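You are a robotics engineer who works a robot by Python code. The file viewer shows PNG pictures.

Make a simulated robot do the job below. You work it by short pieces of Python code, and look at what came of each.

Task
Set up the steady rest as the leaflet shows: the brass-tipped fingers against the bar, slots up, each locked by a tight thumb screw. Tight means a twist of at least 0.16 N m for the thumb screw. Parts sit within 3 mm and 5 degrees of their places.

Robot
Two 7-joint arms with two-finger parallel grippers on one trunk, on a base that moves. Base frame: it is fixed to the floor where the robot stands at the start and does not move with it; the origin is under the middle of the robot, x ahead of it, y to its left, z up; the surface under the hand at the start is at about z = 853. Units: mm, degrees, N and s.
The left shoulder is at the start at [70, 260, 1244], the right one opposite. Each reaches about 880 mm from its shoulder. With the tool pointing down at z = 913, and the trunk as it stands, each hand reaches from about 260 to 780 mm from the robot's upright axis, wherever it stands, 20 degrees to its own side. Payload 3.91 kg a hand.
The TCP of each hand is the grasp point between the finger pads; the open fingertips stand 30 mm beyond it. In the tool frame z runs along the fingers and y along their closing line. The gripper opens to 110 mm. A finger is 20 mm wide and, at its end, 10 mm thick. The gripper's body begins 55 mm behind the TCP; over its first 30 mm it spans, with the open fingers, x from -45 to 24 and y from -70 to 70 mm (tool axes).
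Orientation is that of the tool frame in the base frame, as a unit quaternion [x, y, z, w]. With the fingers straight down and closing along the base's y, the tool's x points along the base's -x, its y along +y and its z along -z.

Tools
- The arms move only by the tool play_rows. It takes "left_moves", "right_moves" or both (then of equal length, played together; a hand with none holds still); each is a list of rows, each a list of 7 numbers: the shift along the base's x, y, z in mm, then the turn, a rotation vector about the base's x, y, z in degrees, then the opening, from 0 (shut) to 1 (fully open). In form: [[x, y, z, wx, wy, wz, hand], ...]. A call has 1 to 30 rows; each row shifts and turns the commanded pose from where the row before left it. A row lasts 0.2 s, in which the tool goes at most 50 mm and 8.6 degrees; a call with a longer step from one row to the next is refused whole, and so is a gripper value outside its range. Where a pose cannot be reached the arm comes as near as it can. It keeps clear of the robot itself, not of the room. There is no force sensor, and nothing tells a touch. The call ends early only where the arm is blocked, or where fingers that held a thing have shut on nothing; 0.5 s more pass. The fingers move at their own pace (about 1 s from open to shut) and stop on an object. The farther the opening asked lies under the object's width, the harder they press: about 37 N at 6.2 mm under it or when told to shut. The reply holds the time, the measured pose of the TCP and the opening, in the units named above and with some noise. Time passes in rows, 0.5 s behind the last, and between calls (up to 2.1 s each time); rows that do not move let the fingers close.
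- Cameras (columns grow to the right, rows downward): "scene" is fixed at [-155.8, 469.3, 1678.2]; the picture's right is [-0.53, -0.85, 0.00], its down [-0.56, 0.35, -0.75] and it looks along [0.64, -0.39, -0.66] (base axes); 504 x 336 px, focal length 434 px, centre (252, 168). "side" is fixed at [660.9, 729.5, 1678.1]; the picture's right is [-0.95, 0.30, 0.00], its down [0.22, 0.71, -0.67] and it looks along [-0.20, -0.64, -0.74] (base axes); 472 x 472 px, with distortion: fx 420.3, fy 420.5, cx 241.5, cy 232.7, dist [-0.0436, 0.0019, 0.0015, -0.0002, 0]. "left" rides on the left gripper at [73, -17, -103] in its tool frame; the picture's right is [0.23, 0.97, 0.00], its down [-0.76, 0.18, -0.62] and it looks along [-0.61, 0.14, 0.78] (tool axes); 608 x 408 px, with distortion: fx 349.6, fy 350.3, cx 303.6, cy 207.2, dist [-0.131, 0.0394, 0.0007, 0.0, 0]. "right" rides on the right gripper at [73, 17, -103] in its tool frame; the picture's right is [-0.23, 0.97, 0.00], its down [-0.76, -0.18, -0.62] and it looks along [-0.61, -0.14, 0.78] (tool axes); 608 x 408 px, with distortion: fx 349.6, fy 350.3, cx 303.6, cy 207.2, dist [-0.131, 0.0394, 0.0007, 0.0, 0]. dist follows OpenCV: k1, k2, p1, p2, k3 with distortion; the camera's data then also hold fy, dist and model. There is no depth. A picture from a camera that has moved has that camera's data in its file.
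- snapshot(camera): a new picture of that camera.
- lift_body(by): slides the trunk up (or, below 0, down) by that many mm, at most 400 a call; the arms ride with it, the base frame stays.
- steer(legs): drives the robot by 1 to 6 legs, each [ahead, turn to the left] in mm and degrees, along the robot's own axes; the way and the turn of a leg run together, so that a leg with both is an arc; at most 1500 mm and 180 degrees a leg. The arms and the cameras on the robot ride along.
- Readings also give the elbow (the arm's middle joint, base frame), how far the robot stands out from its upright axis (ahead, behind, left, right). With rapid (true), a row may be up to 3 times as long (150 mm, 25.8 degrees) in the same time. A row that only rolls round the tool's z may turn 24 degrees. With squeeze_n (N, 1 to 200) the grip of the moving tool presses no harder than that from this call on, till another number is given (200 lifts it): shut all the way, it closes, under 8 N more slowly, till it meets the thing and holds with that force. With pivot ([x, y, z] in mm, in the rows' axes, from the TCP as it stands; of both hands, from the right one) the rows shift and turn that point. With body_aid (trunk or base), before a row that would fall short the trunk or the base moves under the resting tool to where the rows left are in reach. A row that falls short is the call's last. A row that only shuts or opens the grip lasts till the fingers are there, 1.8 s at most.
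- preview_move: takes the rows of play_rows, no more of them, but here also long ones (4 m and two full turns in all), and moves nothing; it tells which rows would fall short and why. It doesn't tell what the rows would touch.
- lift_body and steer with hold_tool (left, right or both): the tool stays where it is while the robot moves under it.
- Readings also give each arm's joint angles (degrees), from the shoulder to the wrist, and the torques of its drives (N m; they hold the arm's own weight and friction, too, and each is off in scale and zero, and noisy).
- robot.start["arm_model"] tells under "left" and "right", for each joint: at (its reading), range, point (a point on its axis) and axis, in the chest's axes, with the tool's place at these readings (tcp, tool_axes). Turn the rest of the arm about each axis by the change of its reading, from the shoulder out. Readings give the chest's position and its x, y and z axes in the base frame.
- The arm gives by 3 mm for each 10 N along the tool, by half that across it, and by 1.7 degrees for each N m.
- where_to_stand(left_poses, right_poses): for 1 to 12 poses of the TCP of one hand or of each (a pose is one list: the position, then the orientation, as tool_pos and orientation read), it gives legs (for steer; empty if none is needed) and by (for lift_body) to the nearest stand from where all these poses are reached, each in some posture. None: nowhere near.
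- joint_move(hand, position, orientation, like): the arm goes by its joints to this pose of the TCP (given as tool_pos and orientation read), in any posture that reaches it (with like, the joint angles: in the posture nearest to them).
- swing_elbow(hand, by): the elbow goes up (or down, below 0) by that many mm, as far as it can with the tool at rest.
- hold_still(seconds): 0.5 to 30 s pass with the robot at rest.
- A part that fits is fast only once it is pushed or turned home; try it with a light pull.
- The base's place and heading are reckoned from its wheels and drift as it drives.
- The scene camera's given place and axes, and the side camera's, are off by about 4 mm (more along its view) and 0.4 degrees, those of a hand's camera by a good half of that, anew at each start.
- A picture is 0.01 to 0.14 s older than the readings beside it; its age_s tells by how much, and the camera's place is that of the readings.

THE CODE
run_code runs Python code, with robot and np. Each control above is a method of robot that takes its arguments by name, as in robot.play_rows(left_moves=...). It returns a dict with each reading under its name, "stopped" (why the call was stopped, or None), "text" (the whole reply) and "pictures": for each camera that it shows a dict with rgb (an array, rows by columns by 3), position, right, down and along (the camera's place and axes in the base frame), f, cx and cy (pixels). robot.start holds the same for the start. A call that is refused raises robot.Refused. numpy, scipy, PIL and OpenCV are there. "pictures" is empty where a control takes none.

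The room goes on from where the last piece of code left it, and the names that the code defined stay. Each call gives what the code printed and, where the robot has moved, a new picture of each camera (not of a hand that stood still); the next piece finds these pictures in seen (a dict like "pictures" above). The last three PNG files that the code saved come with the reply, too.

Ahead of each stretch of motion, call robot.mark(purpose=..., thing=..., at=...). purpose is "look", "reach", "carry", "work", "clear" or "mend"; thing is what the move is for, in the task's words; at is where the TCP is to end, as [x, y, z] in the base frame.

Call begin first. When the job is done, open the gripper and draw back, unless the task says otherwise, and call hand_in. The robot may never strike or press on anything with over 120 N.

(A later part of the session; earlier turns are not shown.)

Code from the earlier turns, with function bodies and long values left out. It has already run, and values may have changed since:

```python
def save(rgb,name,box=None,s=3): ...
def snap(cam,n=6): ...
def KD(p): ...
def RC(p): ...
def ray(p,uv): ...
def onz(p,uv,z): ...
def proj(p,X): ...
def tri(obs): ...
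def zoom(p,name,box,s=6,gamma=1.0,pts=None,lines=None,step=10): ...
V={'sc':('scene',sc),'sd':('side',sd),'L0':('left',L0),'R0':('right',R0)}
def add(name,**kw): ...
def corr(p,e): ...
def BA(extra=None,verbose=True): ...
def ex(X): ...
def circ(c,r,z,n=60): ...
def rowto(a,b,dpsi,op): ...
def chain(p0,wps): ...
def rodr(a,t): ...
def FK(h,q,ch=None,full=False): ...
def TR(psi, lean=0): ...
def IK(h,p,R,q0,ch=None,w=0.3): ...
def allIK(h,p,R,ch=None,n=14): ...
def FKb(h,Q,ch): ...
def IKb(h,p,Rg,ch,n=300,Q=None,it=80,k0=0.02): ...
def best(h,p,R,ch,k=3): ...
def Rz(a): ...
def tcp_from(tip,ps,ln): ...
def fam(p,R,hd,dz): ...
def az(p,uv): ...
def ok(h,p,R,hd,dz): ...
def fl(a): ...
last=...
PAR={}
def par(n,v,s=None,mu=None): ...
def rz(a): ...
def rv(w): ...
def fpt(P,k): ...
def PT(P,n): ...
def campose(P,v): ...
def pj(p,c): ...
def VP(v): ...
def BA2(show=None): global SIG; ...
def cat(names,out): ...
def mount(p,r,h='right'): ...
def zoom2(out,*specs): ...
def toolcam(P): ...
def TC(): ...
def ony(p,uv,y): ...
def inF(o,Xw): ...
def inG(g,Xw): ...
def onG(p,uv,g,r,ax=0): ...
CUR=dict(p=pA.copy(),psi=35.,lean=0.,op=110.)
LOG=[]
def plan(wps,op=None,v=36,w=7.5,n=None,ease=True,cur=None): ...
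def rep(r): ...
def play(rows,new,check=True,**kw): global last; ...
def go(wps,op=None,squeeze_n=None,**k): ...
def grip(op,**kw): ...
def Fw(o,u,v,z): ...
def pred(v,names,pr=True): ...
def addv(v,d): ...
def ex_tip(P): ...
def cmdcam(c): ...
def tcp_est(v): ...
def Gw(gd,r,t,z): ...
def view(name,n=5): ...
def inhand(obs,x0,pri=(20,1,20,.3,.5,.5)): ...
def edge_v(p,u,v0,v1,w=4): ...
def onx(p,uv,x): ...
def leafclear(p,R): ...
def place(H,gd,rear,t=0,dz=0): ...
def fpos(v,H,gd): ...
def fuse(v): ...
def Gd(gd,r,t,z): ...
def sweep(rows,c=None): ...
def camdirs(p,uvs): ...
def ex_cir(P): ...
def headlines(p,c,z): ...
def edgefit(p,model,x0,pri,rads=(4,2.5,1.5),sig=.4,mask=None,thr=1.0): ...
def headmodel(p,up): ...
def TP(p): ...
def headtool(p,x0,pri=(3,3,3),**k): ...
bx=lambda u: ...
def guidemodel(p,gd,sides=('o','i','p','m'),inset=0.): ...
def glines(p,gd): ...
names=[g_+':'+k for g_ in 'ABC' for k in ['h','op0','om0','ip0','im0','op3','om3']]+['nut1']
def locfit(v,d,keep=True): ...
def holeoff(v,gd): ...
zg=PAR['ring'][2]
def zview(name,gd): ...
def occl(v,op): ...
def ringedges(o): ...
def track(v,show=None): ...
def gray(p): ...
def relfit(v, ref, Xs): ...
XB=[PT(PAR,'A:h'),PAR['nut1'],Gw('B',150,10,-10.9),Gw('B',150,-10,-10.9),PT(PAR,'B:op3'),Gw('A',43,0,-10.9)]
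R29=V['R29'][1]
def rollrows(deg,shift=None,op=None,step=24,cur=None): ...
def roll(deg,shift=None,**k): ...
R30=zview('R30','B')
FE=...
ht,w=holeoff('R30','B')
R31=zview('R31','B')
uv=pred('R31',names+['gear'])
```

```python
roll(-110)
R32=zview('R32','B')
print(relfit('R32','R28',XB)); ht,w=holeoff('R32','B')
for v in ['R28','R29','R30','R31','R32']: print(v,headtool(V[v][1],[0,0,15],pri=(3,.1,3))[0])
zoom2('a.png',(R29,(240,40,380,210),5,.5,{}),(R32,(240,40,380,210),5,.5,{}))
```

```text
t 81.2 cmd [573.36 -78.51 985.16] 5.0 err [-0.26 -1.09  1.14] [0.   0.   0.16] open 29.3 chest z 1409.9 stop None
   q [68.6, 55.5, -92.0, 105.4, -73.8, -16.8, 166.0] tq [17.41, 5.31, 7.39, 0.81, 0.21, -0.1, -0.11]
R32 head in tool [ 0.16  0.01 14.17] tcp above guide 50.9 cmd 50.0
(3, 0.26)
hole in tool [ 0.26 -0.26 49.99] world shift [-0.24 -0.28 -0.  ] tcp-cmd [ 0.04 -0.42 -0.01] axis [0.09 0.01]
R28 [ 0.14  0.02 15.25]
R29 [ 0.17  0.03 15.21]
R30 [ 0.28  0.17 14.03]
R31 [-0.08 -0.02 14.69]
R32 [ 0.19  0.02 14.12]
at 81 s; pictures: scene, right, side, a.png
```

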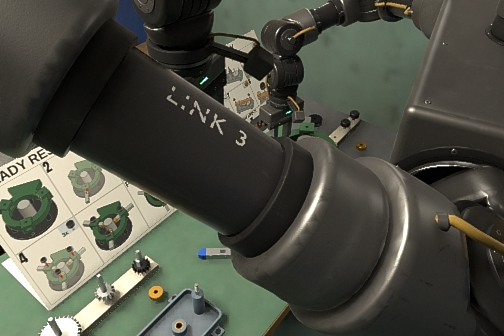

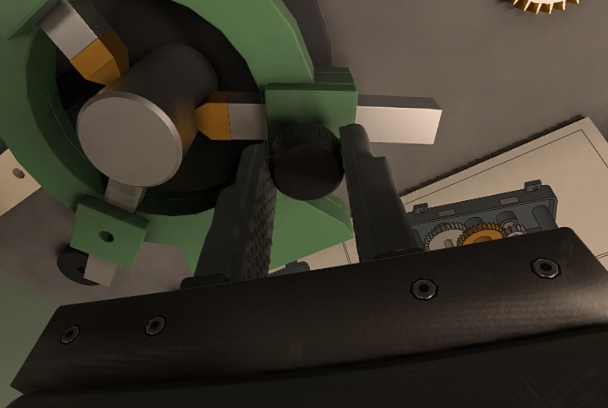

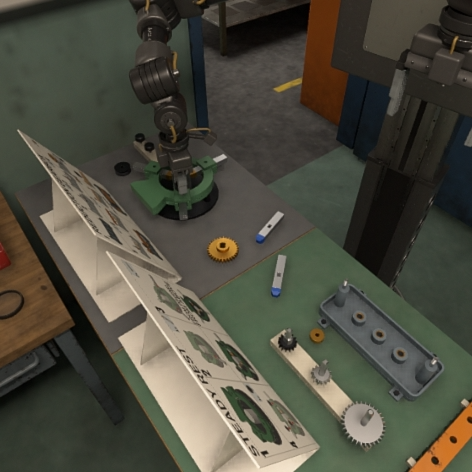

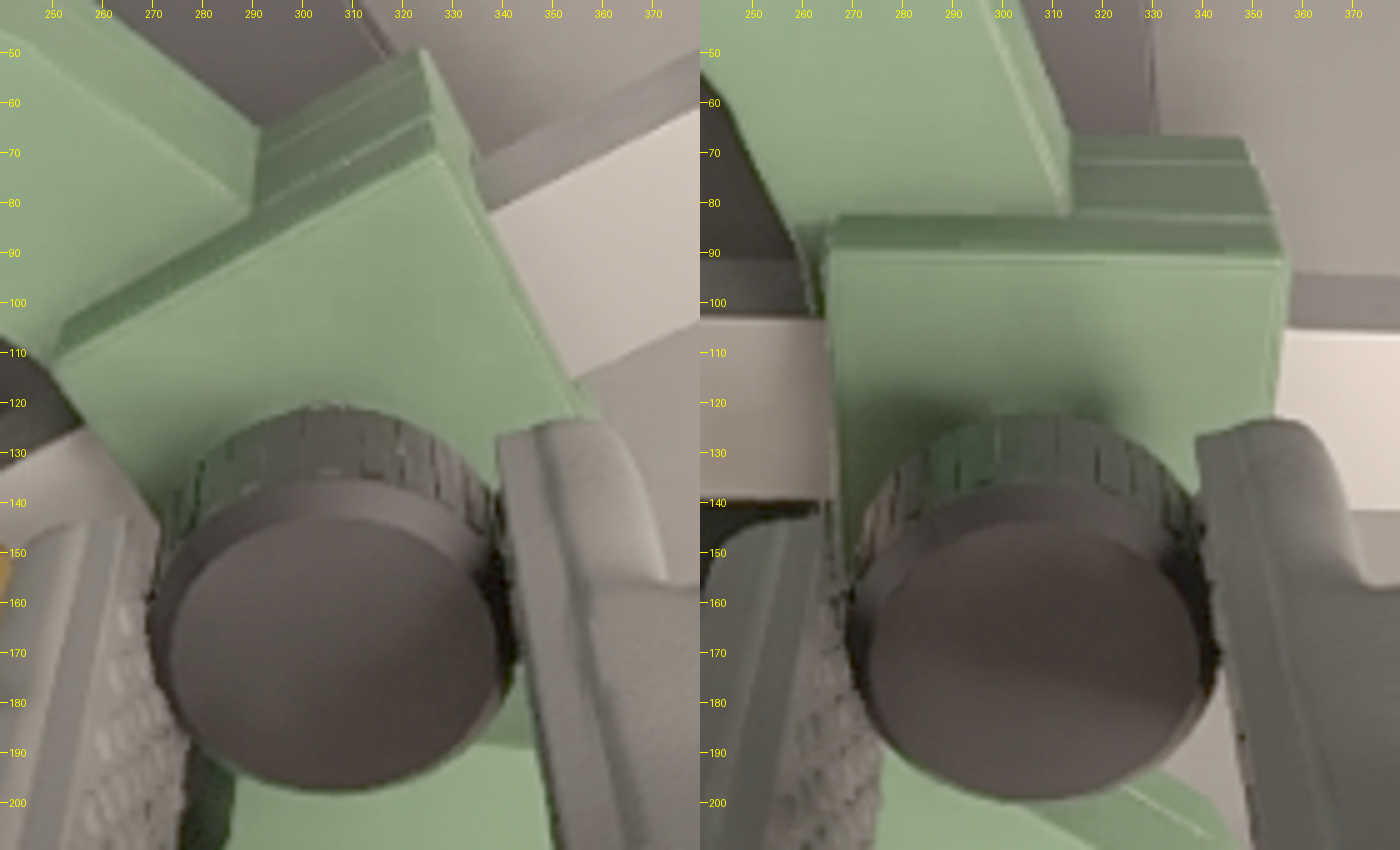

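```python
uv=pred('R32',names)
zoom2('b.png',(R32,(60,185,160,275),7,.55,dict(pts=uv)),(R32,(255,55,370,130),7,.55,dict(pts=uv)))
grip(38)
R33=view('R33'); print(headtool(R33,[0,0,14.2],pri=(3,3,.5))[0])
roll(330)
R34=view('R34'); print(relfit('R34','R28',XB)); ht,w=holeoff('R34','B')
x,tg,e=headtool(R34,[ht[0],ht[1],14.2],pri=(.15,.15,3)); print(x,e,'head top',ht[2]-x[2], 'free',headtool(R34,[ht[0],ht[1],14.2])[0])
zoom2('a.png',(R33,(240,40,380,210),5,.5,{}),(R34,(240,40,380,210),5,.5,dict(pts=tg)))
```

```text
{'A:ip0': (5.3, 40.7), 'B:h': (305.3, 132.1), 'B:op0': (356.8, 91.5), 'B:om0': (348.6, 169.3), 'B:ip0': (265.0, 89.9), 'B:im0': (268.8, 168.2), 'B:op3': (348.4, 67.7), 'B:om3': (342.4, 136.9), 'C:h': (106.4, 236.2), 'C:op0': (130.3, 268.8), 'C:om0': (69.7, 245.7), 'C:ip0': (145.0, 230.4), 'C:im0': (77.9, 202.9), 'C:op3': (148.0, 232.6), 'C:om3': (94.3, 210.7)}
t 81.9 cmd [573.36 -78.51 985.16] 5.0 err [ 0.04 -0.79  0.84] [ 0.   -0.11  0.16] open 38.6 chest z 1409.9 stop None
   q [68.6, 55.4, -92.0, 105.3, -73.8, -16.7, 165.9] tq [17.16, 6.32, 7.03, 1.51, 0.14, 0.1, -0.01]
[-2.58  0.12 19.13]
t 85.2 cmd [573.36 -78.51 985.16] 335.0 err [-0.16  0.41  1.04] [-0.02 -0.11  0.4 ] open 38.6 chest z 1410.2 stop None
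   q [86.3, 52.4, -120.8, 107.4, -58.0, -11.9, -159.7] tq [17.81, 2.97, 5.98, 0.75, 0.14, 0.23, -0.09]
(6, 1.14)
hole in tool [-0.42 -0.52 50.03] world shift [ 0.16 -0.65 -0.  ] tcp-cmd [-0.47 -0.15  0.03] axis [0.21 0.11]
[-0.46 -0.29 12.7 ] 0.5384746544171979 head top 37.32854758919479 free [-1.07  0.06 13.78]
at 85 s; pictures: scene, right, side, b.png, a.png
```

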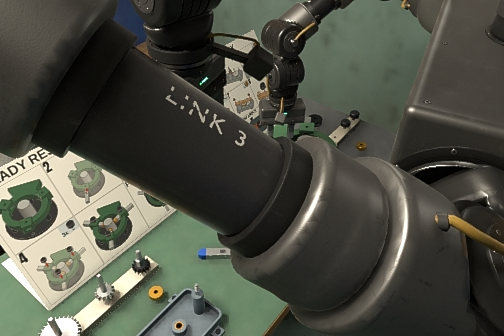

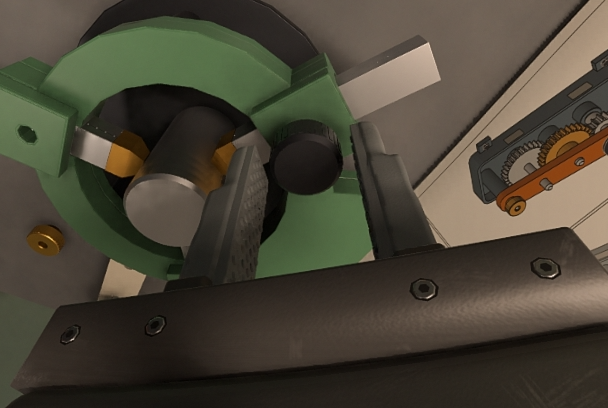

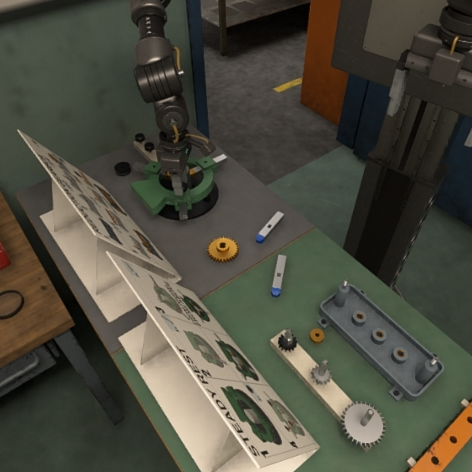

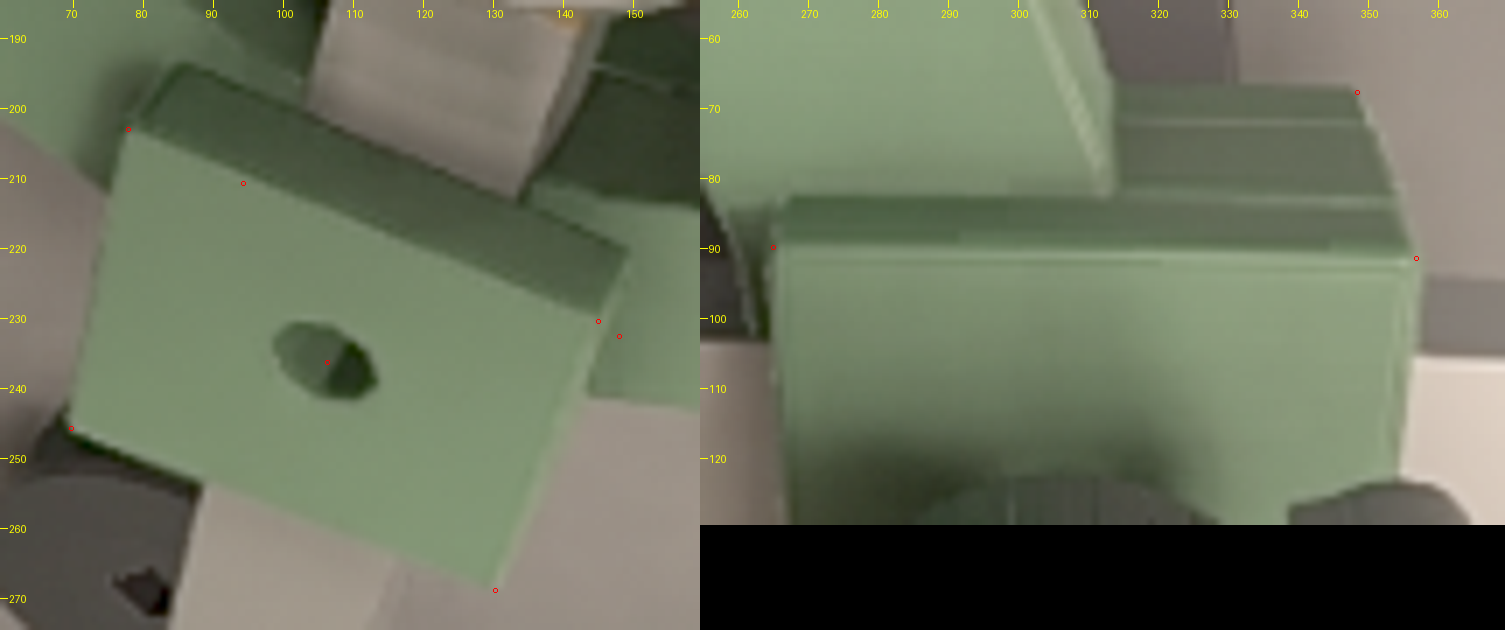

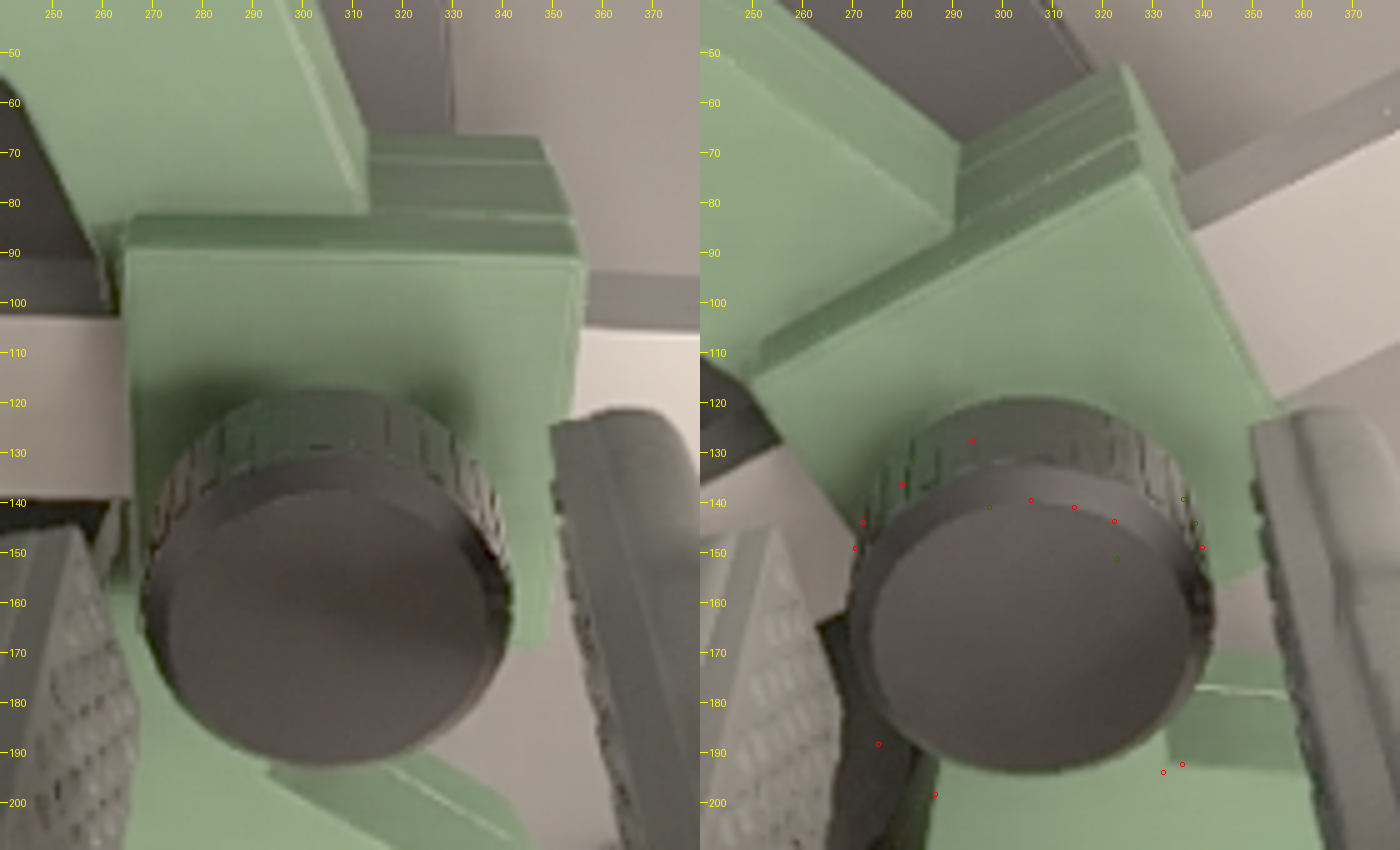

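```python
for v in ['R33','R34']:
    for x0 in ([0,0,19],[2.5,.5,14.2]):
        x,tg,e=headtool(V[v][1],x0,pri=(5,5,8),rads=(4,2.5,1.5,1.5)); print(v,x0,x,e,len(tg))
x,tg,e=headtool(R34,[ht[0],ht[1],19],pri=(.15,.15,5)); print(x,e,'head top',ht[2]-x[2])
s9=snap('side',10); hB=PT(PAR,'B:h')
zoom2('a.png',(R34,(240,90,380,210),6,.5,dict(pts=tg)),(s9,(165,170,200,205),18,.6,dict(pts=proj(VP('sd'),[hB+[0,0,z] for z in (0,31,36)]),step=5)))
```

```text
R33 [0, 0, 19] [ 0.45 -0.41 18.88] 0.2986924311011296 60
R33 [2.5, 0.5, 14.2] [ 0.47 -0.41 18.85] 0.29673363712515405 60
R34 [0, 0, 19] [-0.52 -0.38 18.87] 0.30298078111321214 60
R34 [2.5, 0.5, 14.2] [-0.51 -0.38 18.85] 0.296778107794287 60
[-0.5  -0.34 18.85] 0.3129669740370221 head top 31.176617426017863
at 85 s; pictures: a.png
```

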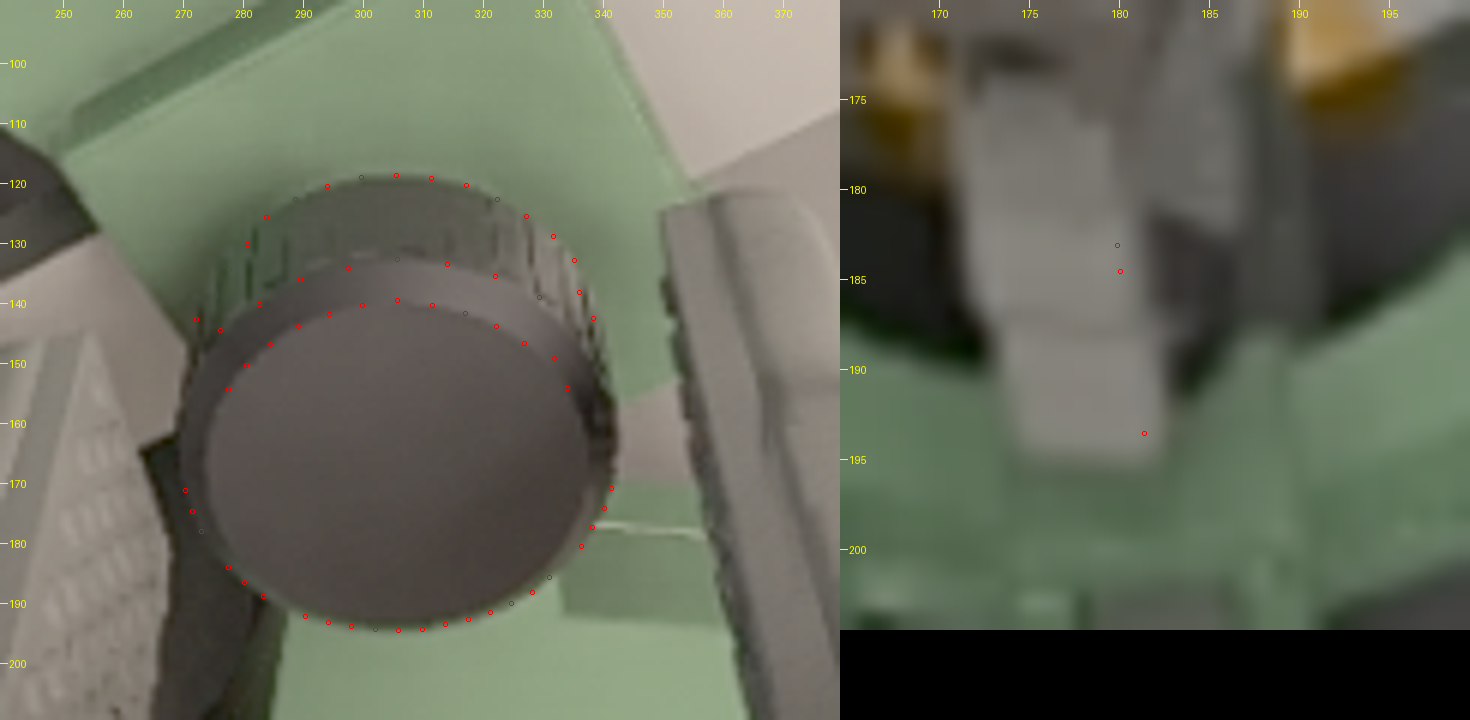

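```python
go([list(CUR['p']+[.15,-.5,-3.9])+[335]],n=1)
grip(0,squeeze_n=14)
R35=view('R35'); print(relfit('R35','R34',XB)); ht,w=holeoff('R35','B'); print(headtool(R35,[0,0,15],pri=(1,.1,3))[0])
roll(-128,[0,0,-1.8])
R36=view('R36'); print(headtool(R36,[0,0,15],pri=(1,.1,3))[0],tcp_est('R36')[0][2]-zg)
zoom2('a.png',(R35,(240,40,380,210),5,.5,dict(pts=pred('R35',names,False))),(R36,(240,40,380,210),5,.5,dict(pts=pred('R36',names,False))))
```

```text
t 85.9 cmd [573.51 -79.01 981.26] 335.0 err [-0.81 -0.39 -0.26] [ 0.17 -0.27  0.29] open 38.6 chest z 1410.2 stop None
   q [85.7, 52.2, -120.8, 106.8, -57.5, -12.1, -159.9] tq [16.68, 2.34, 5.9, 0.42, 0.33, 0.11, -0.08]
t 87.6 cmd [573.51 -79.01 981.26] 335.0 err [-0.41 -0.89  0.04] [ 0.17 -0.27  0.29] open 29.2 chest z 1410.2 stop None
   q [85.7, 52.3, -120.7, 106.7, -57.5, -11.9, -160.1] tq [16.84, 2.37, 6.19, 0.5, 0.14, -0.01, -0.07]
(6, 0.61)
hole in tool [ 0.43 -0.   45.87] world shift [-0.39  0.18 -0.  ] tcp-cmd [-0.   -0.45 -0.23] axis [0.15 0.1 ]
[ 0.43  0.07 14.75]
t 90.2 cmd [573.51 -79.01 979.46] 207.0 err [-0.91 -0.79  1.34] [-0.14  0.08 -0.07] open 29.2 chest z 1410.3 stop None
   q [78.0, 54.1, -108.1, 105.6, -65.0, -13.9, -33.8] tq [15.75, 3.16, 6.44, 0.56, 0.22, 0.02, -0.07]
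[ 0.18  0.08 15.08] 46.15248345482405
at 90 s; pictures: scene, right, side, a.png
```

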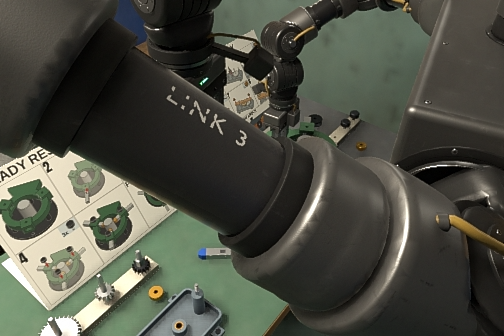

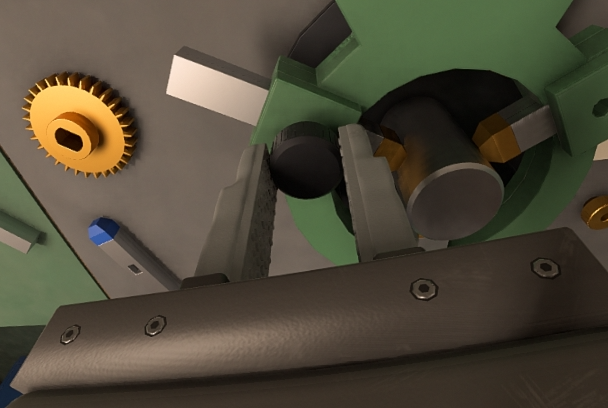

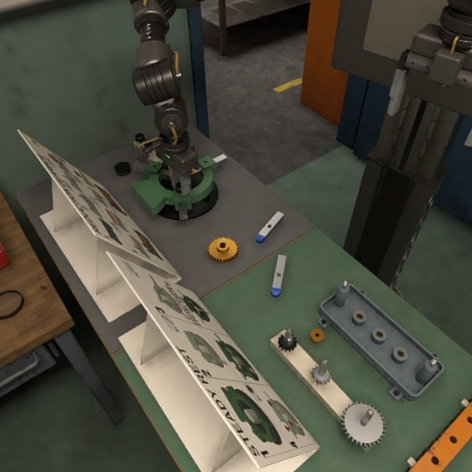

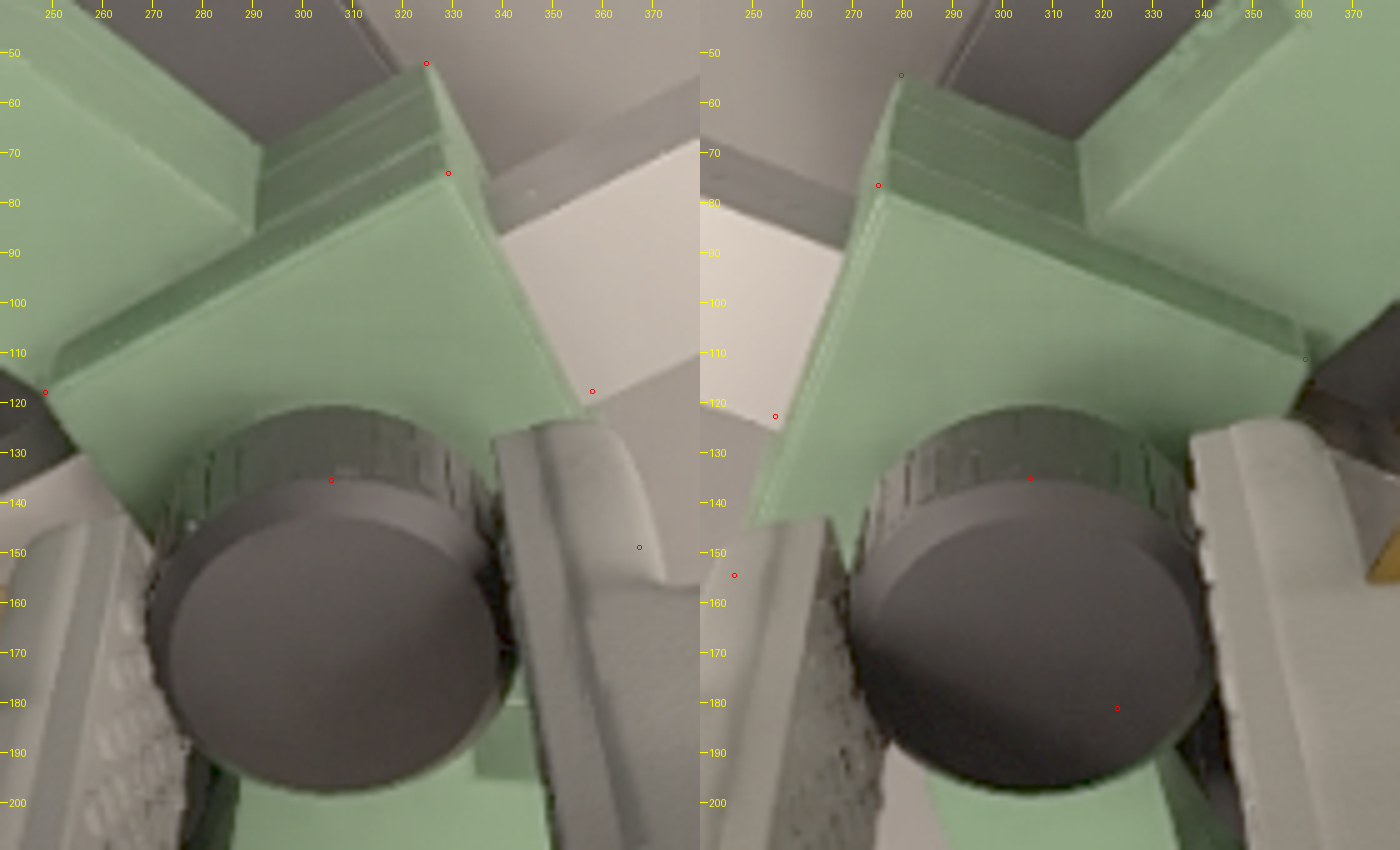

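```python
T0=np.mean([l[1]['right_joint torques'][6] for l in LOG]); print('baseline',T0,np.std([l[1]['right_joint torques'][6] for l in LOG]))
def tq(): return last['right_joint torques'][6]-T0
roll(-104,[0,0,-.5])
if abs(tq())<.2: roll(-100,[0,0,-.5])
R37=view('R37'); print(relfit('R37','R32',[PT(PAR,'C:h'),Gw('B',150,10,-10.9),Gw('B',150,-10,-10.9),PT(PAR,'B:op3'),Gw('A',43,0,-10.9),PT(PAR,'C:om0')])); ht,w=holeoff('R37','B')
x=headtool(R37,[ht[0],0,15],pri=(1,.1,3))[0]; print(x,'head top',ht[2]-x[2])
zoom2('a.png',(R35,(255,110,355,210),7,.45,{}),(R37,(255,110,355,210),7,.45,{}))
```

```text
baseline -0.05829268292682927 0.04938166140426835
t 91.9 cmd [573.51 -79.01 978.96] 103.0 err [-0.71 -0.39  1.54] [ 0.14  0.18 -0.09] open 29.2 chest z 1410.0 stop None
   q [71.8, 55.1, -98.2, 105.0, -69.9, -15.7, 68.4] tq [16.35, 4.68, 6.54, 0.76, 0.27, 0.03, -0.06]
t 93.5 cmd [573.51 -79.01 978.46] 3.0 err [ 0.79 -1.39  1.24] [-0.12  0.11 -0.14] open 29.2 chest z 1409.0 stop None
   q [67.1, 55.2, -90.6, 104.5, -74.1, -17.2, 167.6] tq [14.94, 4.5, 6.15, 0.99, 0.42, 0.43, -0.02]
(6, 0.31)
hole in tool [ 0.56 -0.2  44.45] world shift [-0.55 -0.23  0.  ] tcp-cmd [0.32 0.16 1.15] axis [-0.07 -0.17]
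[ 0.61  0.03 14.58] head top 29.87174836406052
at 94 s; pictures: scene, right, side, a.png
```

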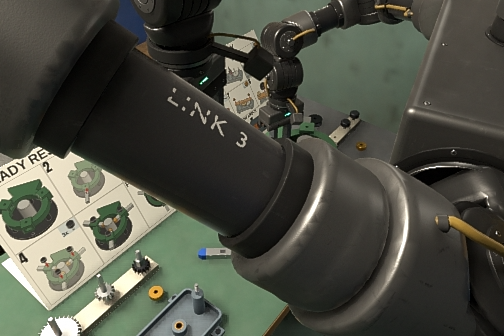

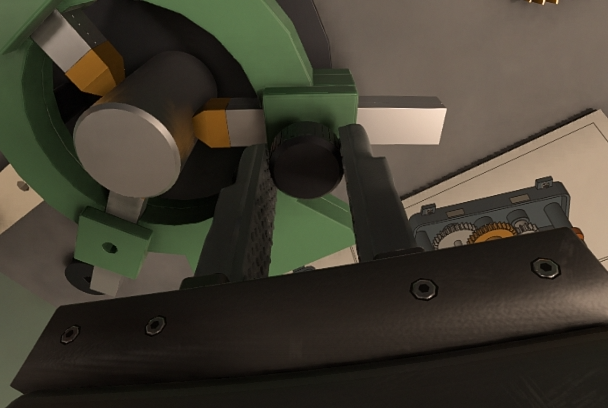

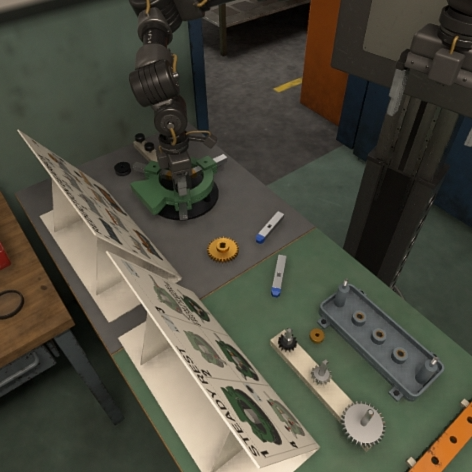

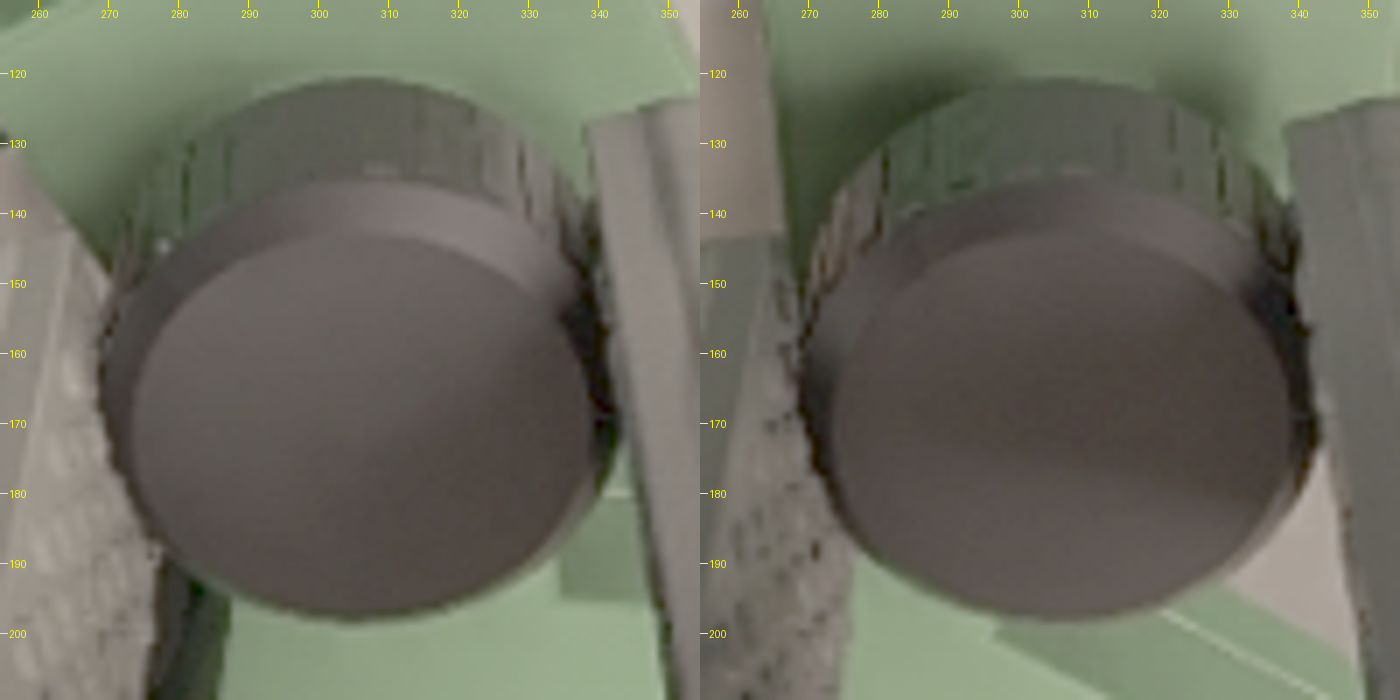

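```python
def rewind(psi0,shift=None):
    grip(37); return roll(psi0-CUR['psi'],shift)
def stroke(total,chunk=84,dz=-1.0,lim=.17):
    done=0
    while done<total-1:
        a=min(chunk,total-done)
        roll(-a,[0,0,dz] if (done==0 and dz) else None); done+=a; print('      done',done,'torque',round(tq(),2))
        if abs(tq())>lim: return done,True
    return done,False
rewind(337)
R38=view('R38'); print(relfit('R38','R35',XB)); ht,w=holeoff('R38','B'); x=headtool(R38,[ht[0],ht[1],13.5],pri=(1,1,3))[0]; print(x,'head top',ht[2]-x[2])
grip(0,squeeze_n=14)
print(stroke(334,chunk=84))
R39=view('R39')
```

```text
t 94.1 cmd [573.51 -79.01 978.46] 3.0 err [-0.81 -0.09  0.54] [-0.12  0.23  0.09] open 36.9 chest z 1408.9 stop None
   q [67.0, 55.1, -90.7, 104.5, -74.1, -17.4, 167.4] tq [16.4, 5.99, 6.38, 1.29, 0.27, 0.17, -0.09]
t 97.4 cmd [573.51 -79.01 978.46] 337.0 err [-0.01 -0.49 -0.36] [0.02 0.11 0.16] open 36.9 chest z 1410.9 stop None
   q [85.7, 52.1, -121.3, 106.3, -56.9, -11.7, -162.3] tq [17.28, 2.54, 6.46, 0.21, 0.26, 0.26, -0.01]
(6, 0.47)
hole in tool [ 0.23  0.19 43.09] world shift [-0.14  0.27  0.  ] tcp-cmd [-0.1  -0.53 -0.21] axis [-0.05  0.09]
[ 0.28  0.16 13.15] head top 29.935123669298072
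t 99.0 cmd [573.51 -79.01 978.46] 337.0 err [ 0.09 -1.79  0.24] [0.02 0.11 0.16] open 29.0 chest z 1409.5 stop None
   q [85.7, 52.1, -121.2, 106.3, -56.9, -11.7, -162.3] tq [17.59, 2.05, 6.29, 1.72, 0.38, 0.5, -0.05]
t 100.5 cmd [573.51 -79.01 977.46] 253.0 err [-0.61 -1.89  0.14] [-0.02 -0.16  0.01] open 29.0 chest z 1409.6 stop None
   q [80.2, 53.6, -112.1, 106.0, -62.4, -13.7, -79.5] tq [16.52, 2.95, 6.49, 1.65, 0.62, 0.52, -0.08]
      done 84 torque -0.02
t 101.7 cmd [573.51 -79.01 977.46] 169.0 err [-0.91 -0.69  0.24] [-0.1   0.13 -0.14] open 29.0 chest z 1408.7 stop None
   q [75.5, 54.4, -104.5, 105.3, -66.7, -14.9, 3.4] tq [17.16, 4.3, 6.81, -0.03, 0.07, -0.1, -0.02]
      done 168 torque 0.04
t 103.0 cmd [573.51 -79.01 977.46] 85.0 err [-0.01  1.31  0.44] [-0.08  0.08 -0.11] open 29.0 chest z 1409.2 stop None
   q [71.0, 54.9, -97.5, 104.6, -70.0, -16.0, 86.0] tq [16.02, 5.08, 7.04, 0.52, 0.08, 0.02, 0.0]
      done 252 torque 0.06
t 104.3 cmd [573.51 -79.01 977.46] 3.0 err [ 0.19 -0.29 -0.16] [ 0.12 -0.11 -0.48] open 29.0 chest z 1408.4 stop None
   q [66.5, 55.4, -90.1, 104.6, -73.8, -17.7, 167.5] tq [15.32, 6.91, 6.36, 1.82, -0.29, 0.68, -0.01]
      done 334 torque 0.05
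(334, False)
at 104 s; pictures: scene, side
```

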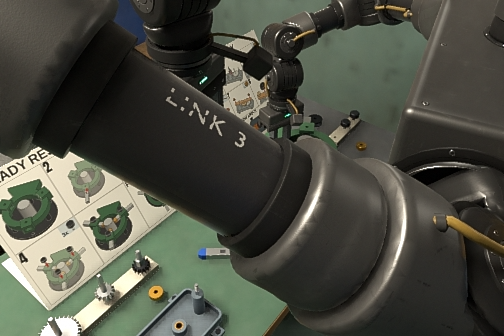

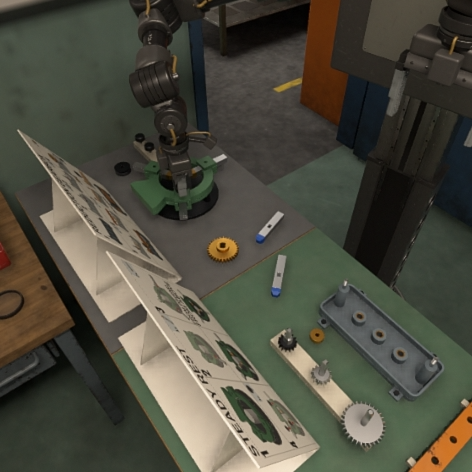

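```python
XB2=[PT(PAR,'C:h'),Gw('B',150,10,-10.9),Gw('B',150,-10,-10.9),PT(PAR,'B:op3'),Gw('A',43,0,-10.9),PT(PAR,'C:om0')]
print(relfit('R39','R37',XB2)); ht,w=holeoff('R39','B')
x=headtool(R39,[ht[0],0,13.5],pri=(1,.1,3))[0]; print(x,'head top',ht[2]-x[2])
zoom2('a.png',(R38,(255,110,355,210),7,.45,{}),(R39,(255,110,355,210),7,.45,{}))
```

```text
(6, 0.21)
hole in tool [ 1.06 -0.33 41.49] world shift [-1.04 -0.37 -0.  ] tcp-cmd [ 0.69  0.12 -0.81] axis [0.11 0.08]
[ 1.11  0.04 12.8 ] head top 28.68720288084222
at 104 s; pictures: a.png
```

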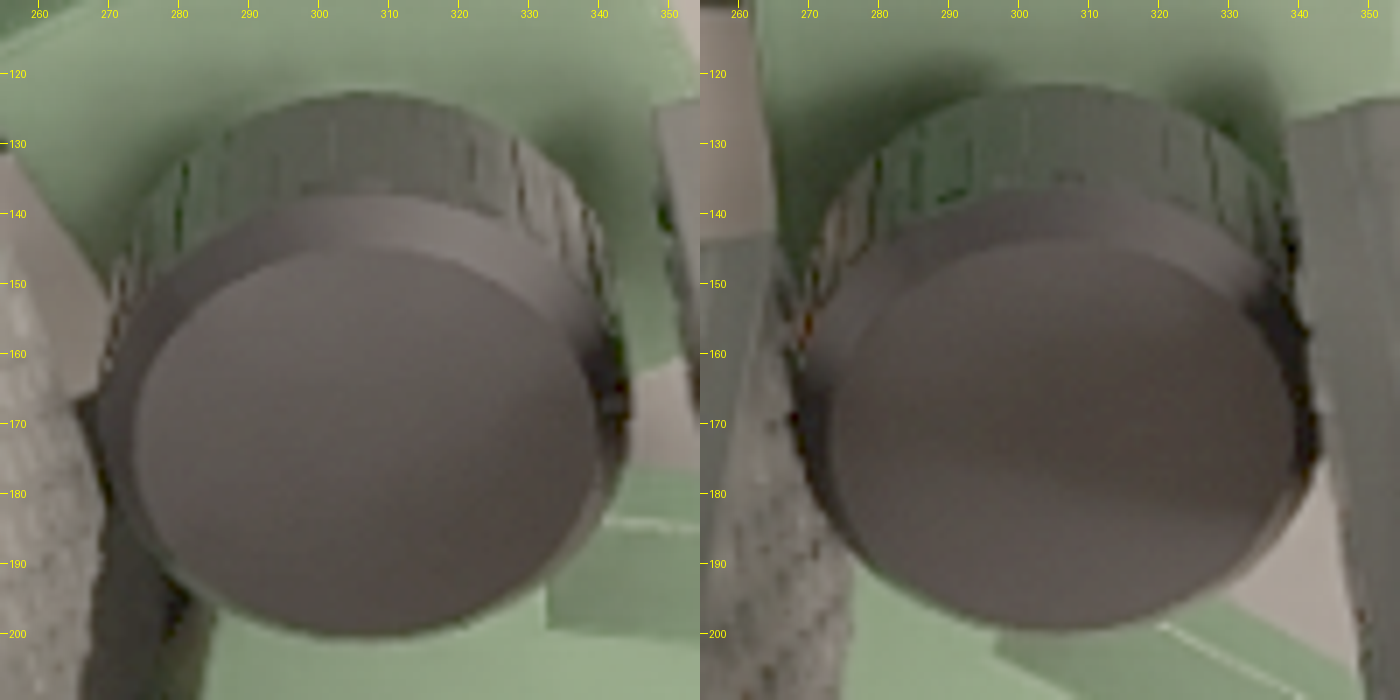

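```python
rewind(337,[-.1,.1,0])
R40=view('R40'); print(relfit('R40','R38',XB)); ht,w=holeoff('R40','B'); x=headtool(R40,[ht[0],ht[1],13.5],pri=(1,1,3))[0]; print(x,'head top',ht[2]-x[2])
grip(0,squeeze_n=14)
R41=view('R41')
print(stroke(334,chunk=67,dz=-.6))
R42=view('R42')
x=headtool(R42,[ht[0],0,13.5],pri=(1,.1,3))[0]; print(x)
zoom2('a.png',(R41,(255,110,355,210),7,.45,{}),(R42,(255,110,355,210),7,.45,{}))
```

```text
t 105.3 cmd [573.51 -79.01 977.46] 3.0 err [-1.01 -1.89  1.14] [ 0.   -0.11 -0.02] open 37.1 chest z 1406.9 stop None
   q [66.5, 55.5, -90.1, 104.7, -73.9, -17.6, 167.2] tq [17.5, 5.37, 6.76, 1.28, 0.16, 0.13, -0.06]
t 108.9 cmd [573.41 -78.91 977.46] 337.0 err [-0.61  0.61  0.34] [ 0.09 -0.14  0.27] open 37.1 chest z 1407.9 stop None
   q [86.0, 51.8, -122.0, 106.5, -56.5, -12.0, -162.0] tq [16.85, 1.34, 6.04, 0.19, 0.21, 0.23, 0.04]
(6, 0.94)
hole in tool [-0.38  0.11 41.79] world shift [ 0.4  -0.04  0.  ] tcp-cmd [-0.7  -0.27 -0.51] axis [0.18 0.02]
[-0.34  0.19 13.17] head top 28.617312817121302
t 110.4 cmd [573.41 -78.91 977.46] 337.0 err [-0.31 -0.49  0.34] [ 0.07 -0.25  0.27] open 29.1 chest z 1407.9 stop None
   q [86.0, 51.8, -121.9, 106.5, -56.6, -12.0, -161.9] tq [16.92, 1.51, 5.95, 1.23, 0.57, 0.62, -0.06]
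t 111.8 cmd [573.41 -78.91 976.86] 270.0 err [-0.31 -0.39  0.74] [-0.16  0.    0.  ] open 29.1 chest z 1408.1 stop None
   q [81.6, 53.1, -114.5, 105.8, -61.1, -13.2, -96.2] tq [17.25, 3.22, 6.17, 0.32, 0.22, 0.16, -0.04]
      done 67 torque 0.02
t 112.9 cmd [573.41 -78.91 976.86] 203.0 err [-0.31 -0.39  0.44] [-0.16  0.2  -0.04] open 29.1 chest z 1407.7 stop None
   q [77.4, 54.1, -107.6, 105.2, -64.9, -14.1, -30.3] tq [16.92, 4.15, 6.33, 0.33, 0.05, 0.02, -0.01]
      done 134 torque 0.05
t 114.1 cmd [573.41 -78.91 976.86] 136.0 err [ 0.49 -0.89  1.14] [0.09 0.21 0.06] open 29.1 chest z 1407.8 stop None
   q [73.3, 54.9, -101.1, 104.9, -68.0, -15.3, 35.3] tq [16.14, 5.72, 5.89, 1.14, -0.21, 0.29, -0.03]
      done 201 torque 0.03
t 115.2 cmd [573.41 -78.91 976.86] 69.0 err [ 0.49 -0.89  0.94] [0.25 0.04 0.22] open 29.1 chest z 1407.8 stop None
   q [69.5, 55.2, -95.1, 104.7, -71.1, -16.7, 101.4] tq [15.07, 4.23, 6.15, 1.36, 0.01, 0.53, 0.02]
      done 268 torque 0.08
t 116.3 cmd [573.41 -78.91 976.86] 3.0 err [ 0.49 -0.89  0.74] [ 0.01 -0.23 -0.14] open 29.1 chest z 1408.5 stop None
   q [66.2, 55.3, -90.0, 104.6, -73.9, -18.0, 167.2] tq [15.98, 5.66, 7.08, 1.93, 0.44, 0.5, 0.0]
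      done 334 torque 0.06
(334, False)
[ 0.2  -0.   13.93]
at 116 s; pictures: scene, side, a.png
```

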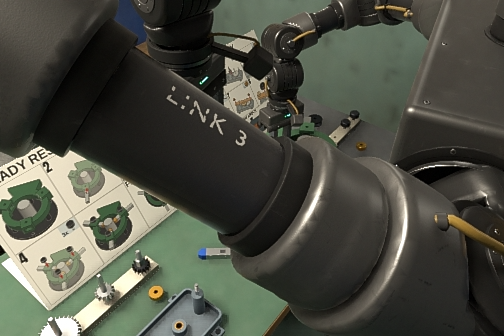

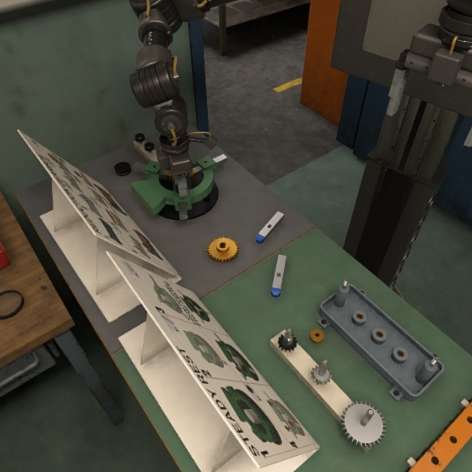

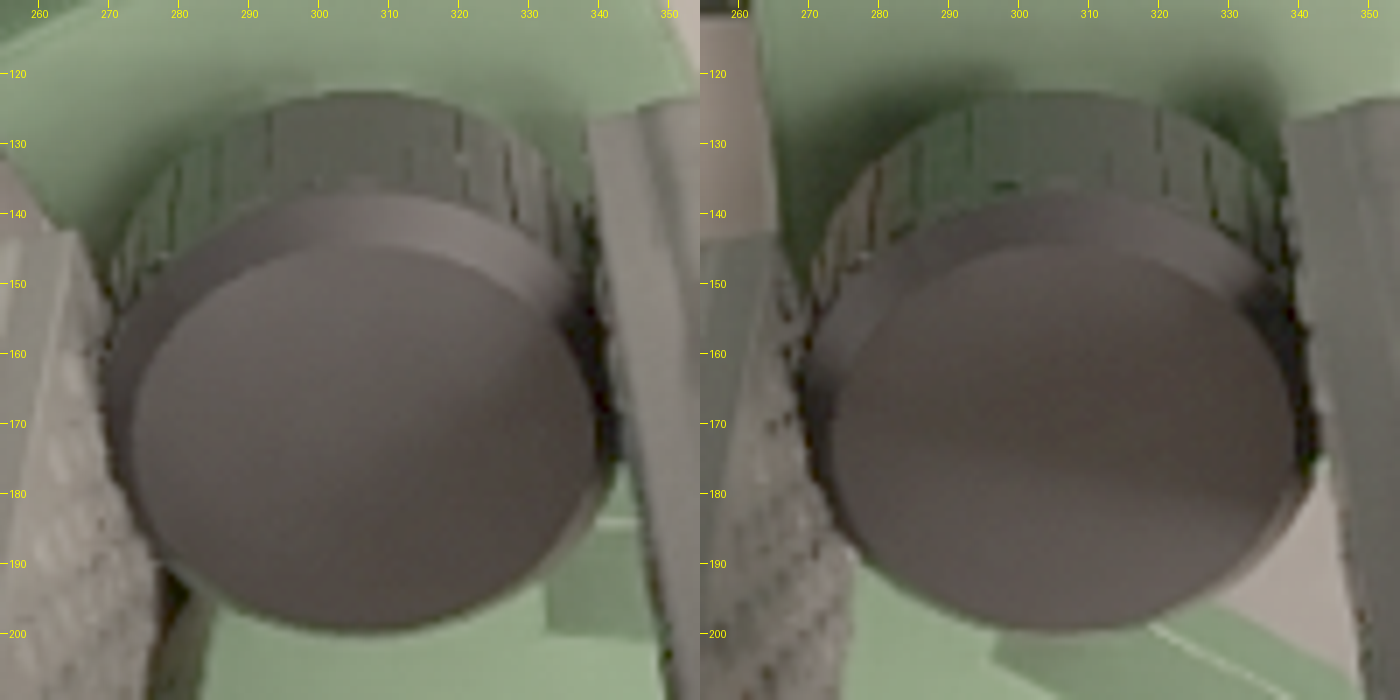

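```python
print(relfit('R42','R39',XB2)); ht,w=holeoff('R42','B')
x=headtool(R42,[ht[0],0,13.5],pri=(1,.1,3))[0]; print(x,'head top',ht[2]-x[2])
# slot depth from an earlier picture
q=VP('R4'); o,d=ray(q,(323.5,187.6)); o=inF('F1',o); d=rz(-PAR['F1'][2])@d; print('slot floor',o+d*(74.2-o[0])/d[0]-[0,0,PAR['zf'][0]])
```

```text
(6, 0.31)
hole in tool [ 0.25 -0.15 41.54] world shift [-0.24 -0.16 -0.  ] tcp-cmd [-0.06 -0.19 -0.16] axis [0.17 0.08]
[ 0.21 -0.   13.91] head top 27.637741858686525
slot floor [74.2  -0.31 -5.85]
at 116 s; pictures: none, as the robot has not moved
```

```python
rewind(337,[.1,.1,-.2])
grip(0,squeeze_n=14)
R43=view('R43')
print(stroke(334,chunk=48,dz=0))
R44=view('R44')
x=headtool(R44,[0,0,13.5],pri=(1,.1,3))[0]; print(x)
zoom2('a.png',(R43,(255,110,355,210),7,.45,{}),(R44,(255,110,355,210),7,.45,{}))
```

```text
t 117.1 cmd [573.41 -78.91 976.86] 3.0 err [-1.61  0.21  2.34] [ 0.12 -0.23  0.09] open 37.1 chest z 1408.4 stop None
   q [66.3, 55.2, -90.0, 104.7, -73.9, -18.0, 167.4] tq [17.22, 5.9, 6.72, 1.09, 0.2, 0.21, -0.13]
t 120.6 cmd [573.51 -78.81 976.66] 337.0 err [-2.11 -1.29  1.24] [ 0.09 -0.14  0.51] open 37.1 chest z 1408.5 stop None
   q [85.3, 52.1, -120.9, 106.4, -57.0, -12.3, -162.5] tq [17.28, 2.13, 6.21, -0.02, 0.21, 0.14, -0.05]
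t 122.2 cmd [573.51 -78.81 976.66] 337.0 err [-1.61 -1.59  0.84] [ 0.07 -0.25  0.27] open 29.4 chest z 1408.6 stop None
   q [85.3, 52.1, -120.9, 106.2, -57.0, -12.2, -162.5] tq [17.57, 2.22, 6.05, 0.23, 0.22, 0.06, -0.07]
t 123.3 cmd [573.51 -78.81 976.66] 289.0 err [-1.81 -1.79  0.74] [ 0.    0.   -0.04] open 29.4 chest z 1408.7 stop None
   q [83.0, 52.7, -116.9, 106.0, -59.6, -12.8, -114.7] tq [18.0, 2.28, 6.54, 1.81, 0.45, 0.55, -0.03]
      done 48 torque 0.03
t 124.4 cmd [573.51 -78.81 976.66] 241.0 err [-0.71 -0.89 -0.36] [-0.16  0.04 -0.07] open 29.4 chest z 1408.7 stop None
   q [79.1, 53.7, -110.6, 105.5, -63.2, -13.8, -67.8] tq [19.07, 3.32, 6.85, 0.25, 0.05, -0.11, -0.08]
      done 96 torque -0.02
t 125.5 cmd [573.51 -78.81 976.66] 193.0 err [-0.91 -0.69 -0.46] [-0.13  0.1   0.1 ] open 29.4 chest z 1408.4 stop None
   q [76.2, 54.3, -105.8, 105.2, -65.8, -14.5, -20.8] tq [18.59, 4.69, 7.14, 0.92, 0.14, -0.29, 0.0]
      done 144 torque 0.06
t 126.6 cmd [573.51 -78.81 976.66] 145.0 err [-0.81 -0.39 -0.66] [ 0.07  0.22 -0.02] open 29.4 chest z 1408.8 stop None
   q [73.7, 54.7, -101.9, 104.8, -67.7, -15.2, 26.6] tq [18.85, 5.14, 7.27, 0.71, 0.07, -0.11, -0.09]
      done 192 torque -0.03
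t 127.5 cmd [573.51 -78.81 976.66] 97.0 err [-0.41 -1.29  0.14] [0.07 0.25 0.22] open 29.4 chest z 1408.9 stop None
   q [71.2, 55.0, -98.0, 104.6, -69.5, -16.0, 73.6] tq [17.63, 6.2, 7.54, 0.39, 0.06, -0.05, 0.01]
      done 240 torque 0.07
t 128.4 cmd [573.51 -78.81 976.66] 49.0 err [-0.21 -1.39  0.04] [0.1  0.05 0.03] open 29.4 chest z 1408.7 stop None
   q [69.1, 55.2, -94.8, 104.5, -71.1, -16.8, 121.3] tq [17.43, 5.99, 7.55, 0.5, 0.08, -0.15, 0.03]
      done 288 torque 0.09
t 130.1 cmd [573.51 -78.81 976.66] 3.0 err [-0.11 -1.59 -0.16] [0.   0.   0.32] open 29.4 chest z 1409.6 stop None
   q [66.8, 55.2, -91.1, 104.6, -73.3, -17.9, 167.1] tq [19.73, 5.51, 8.68, 3.13, 0.29, 0.55, 0.01]
      done 334 torque 0.07
(334, False)
[ 0.54  0.01 13.85]
at 130 s; pictures: scene, side, a.png
```

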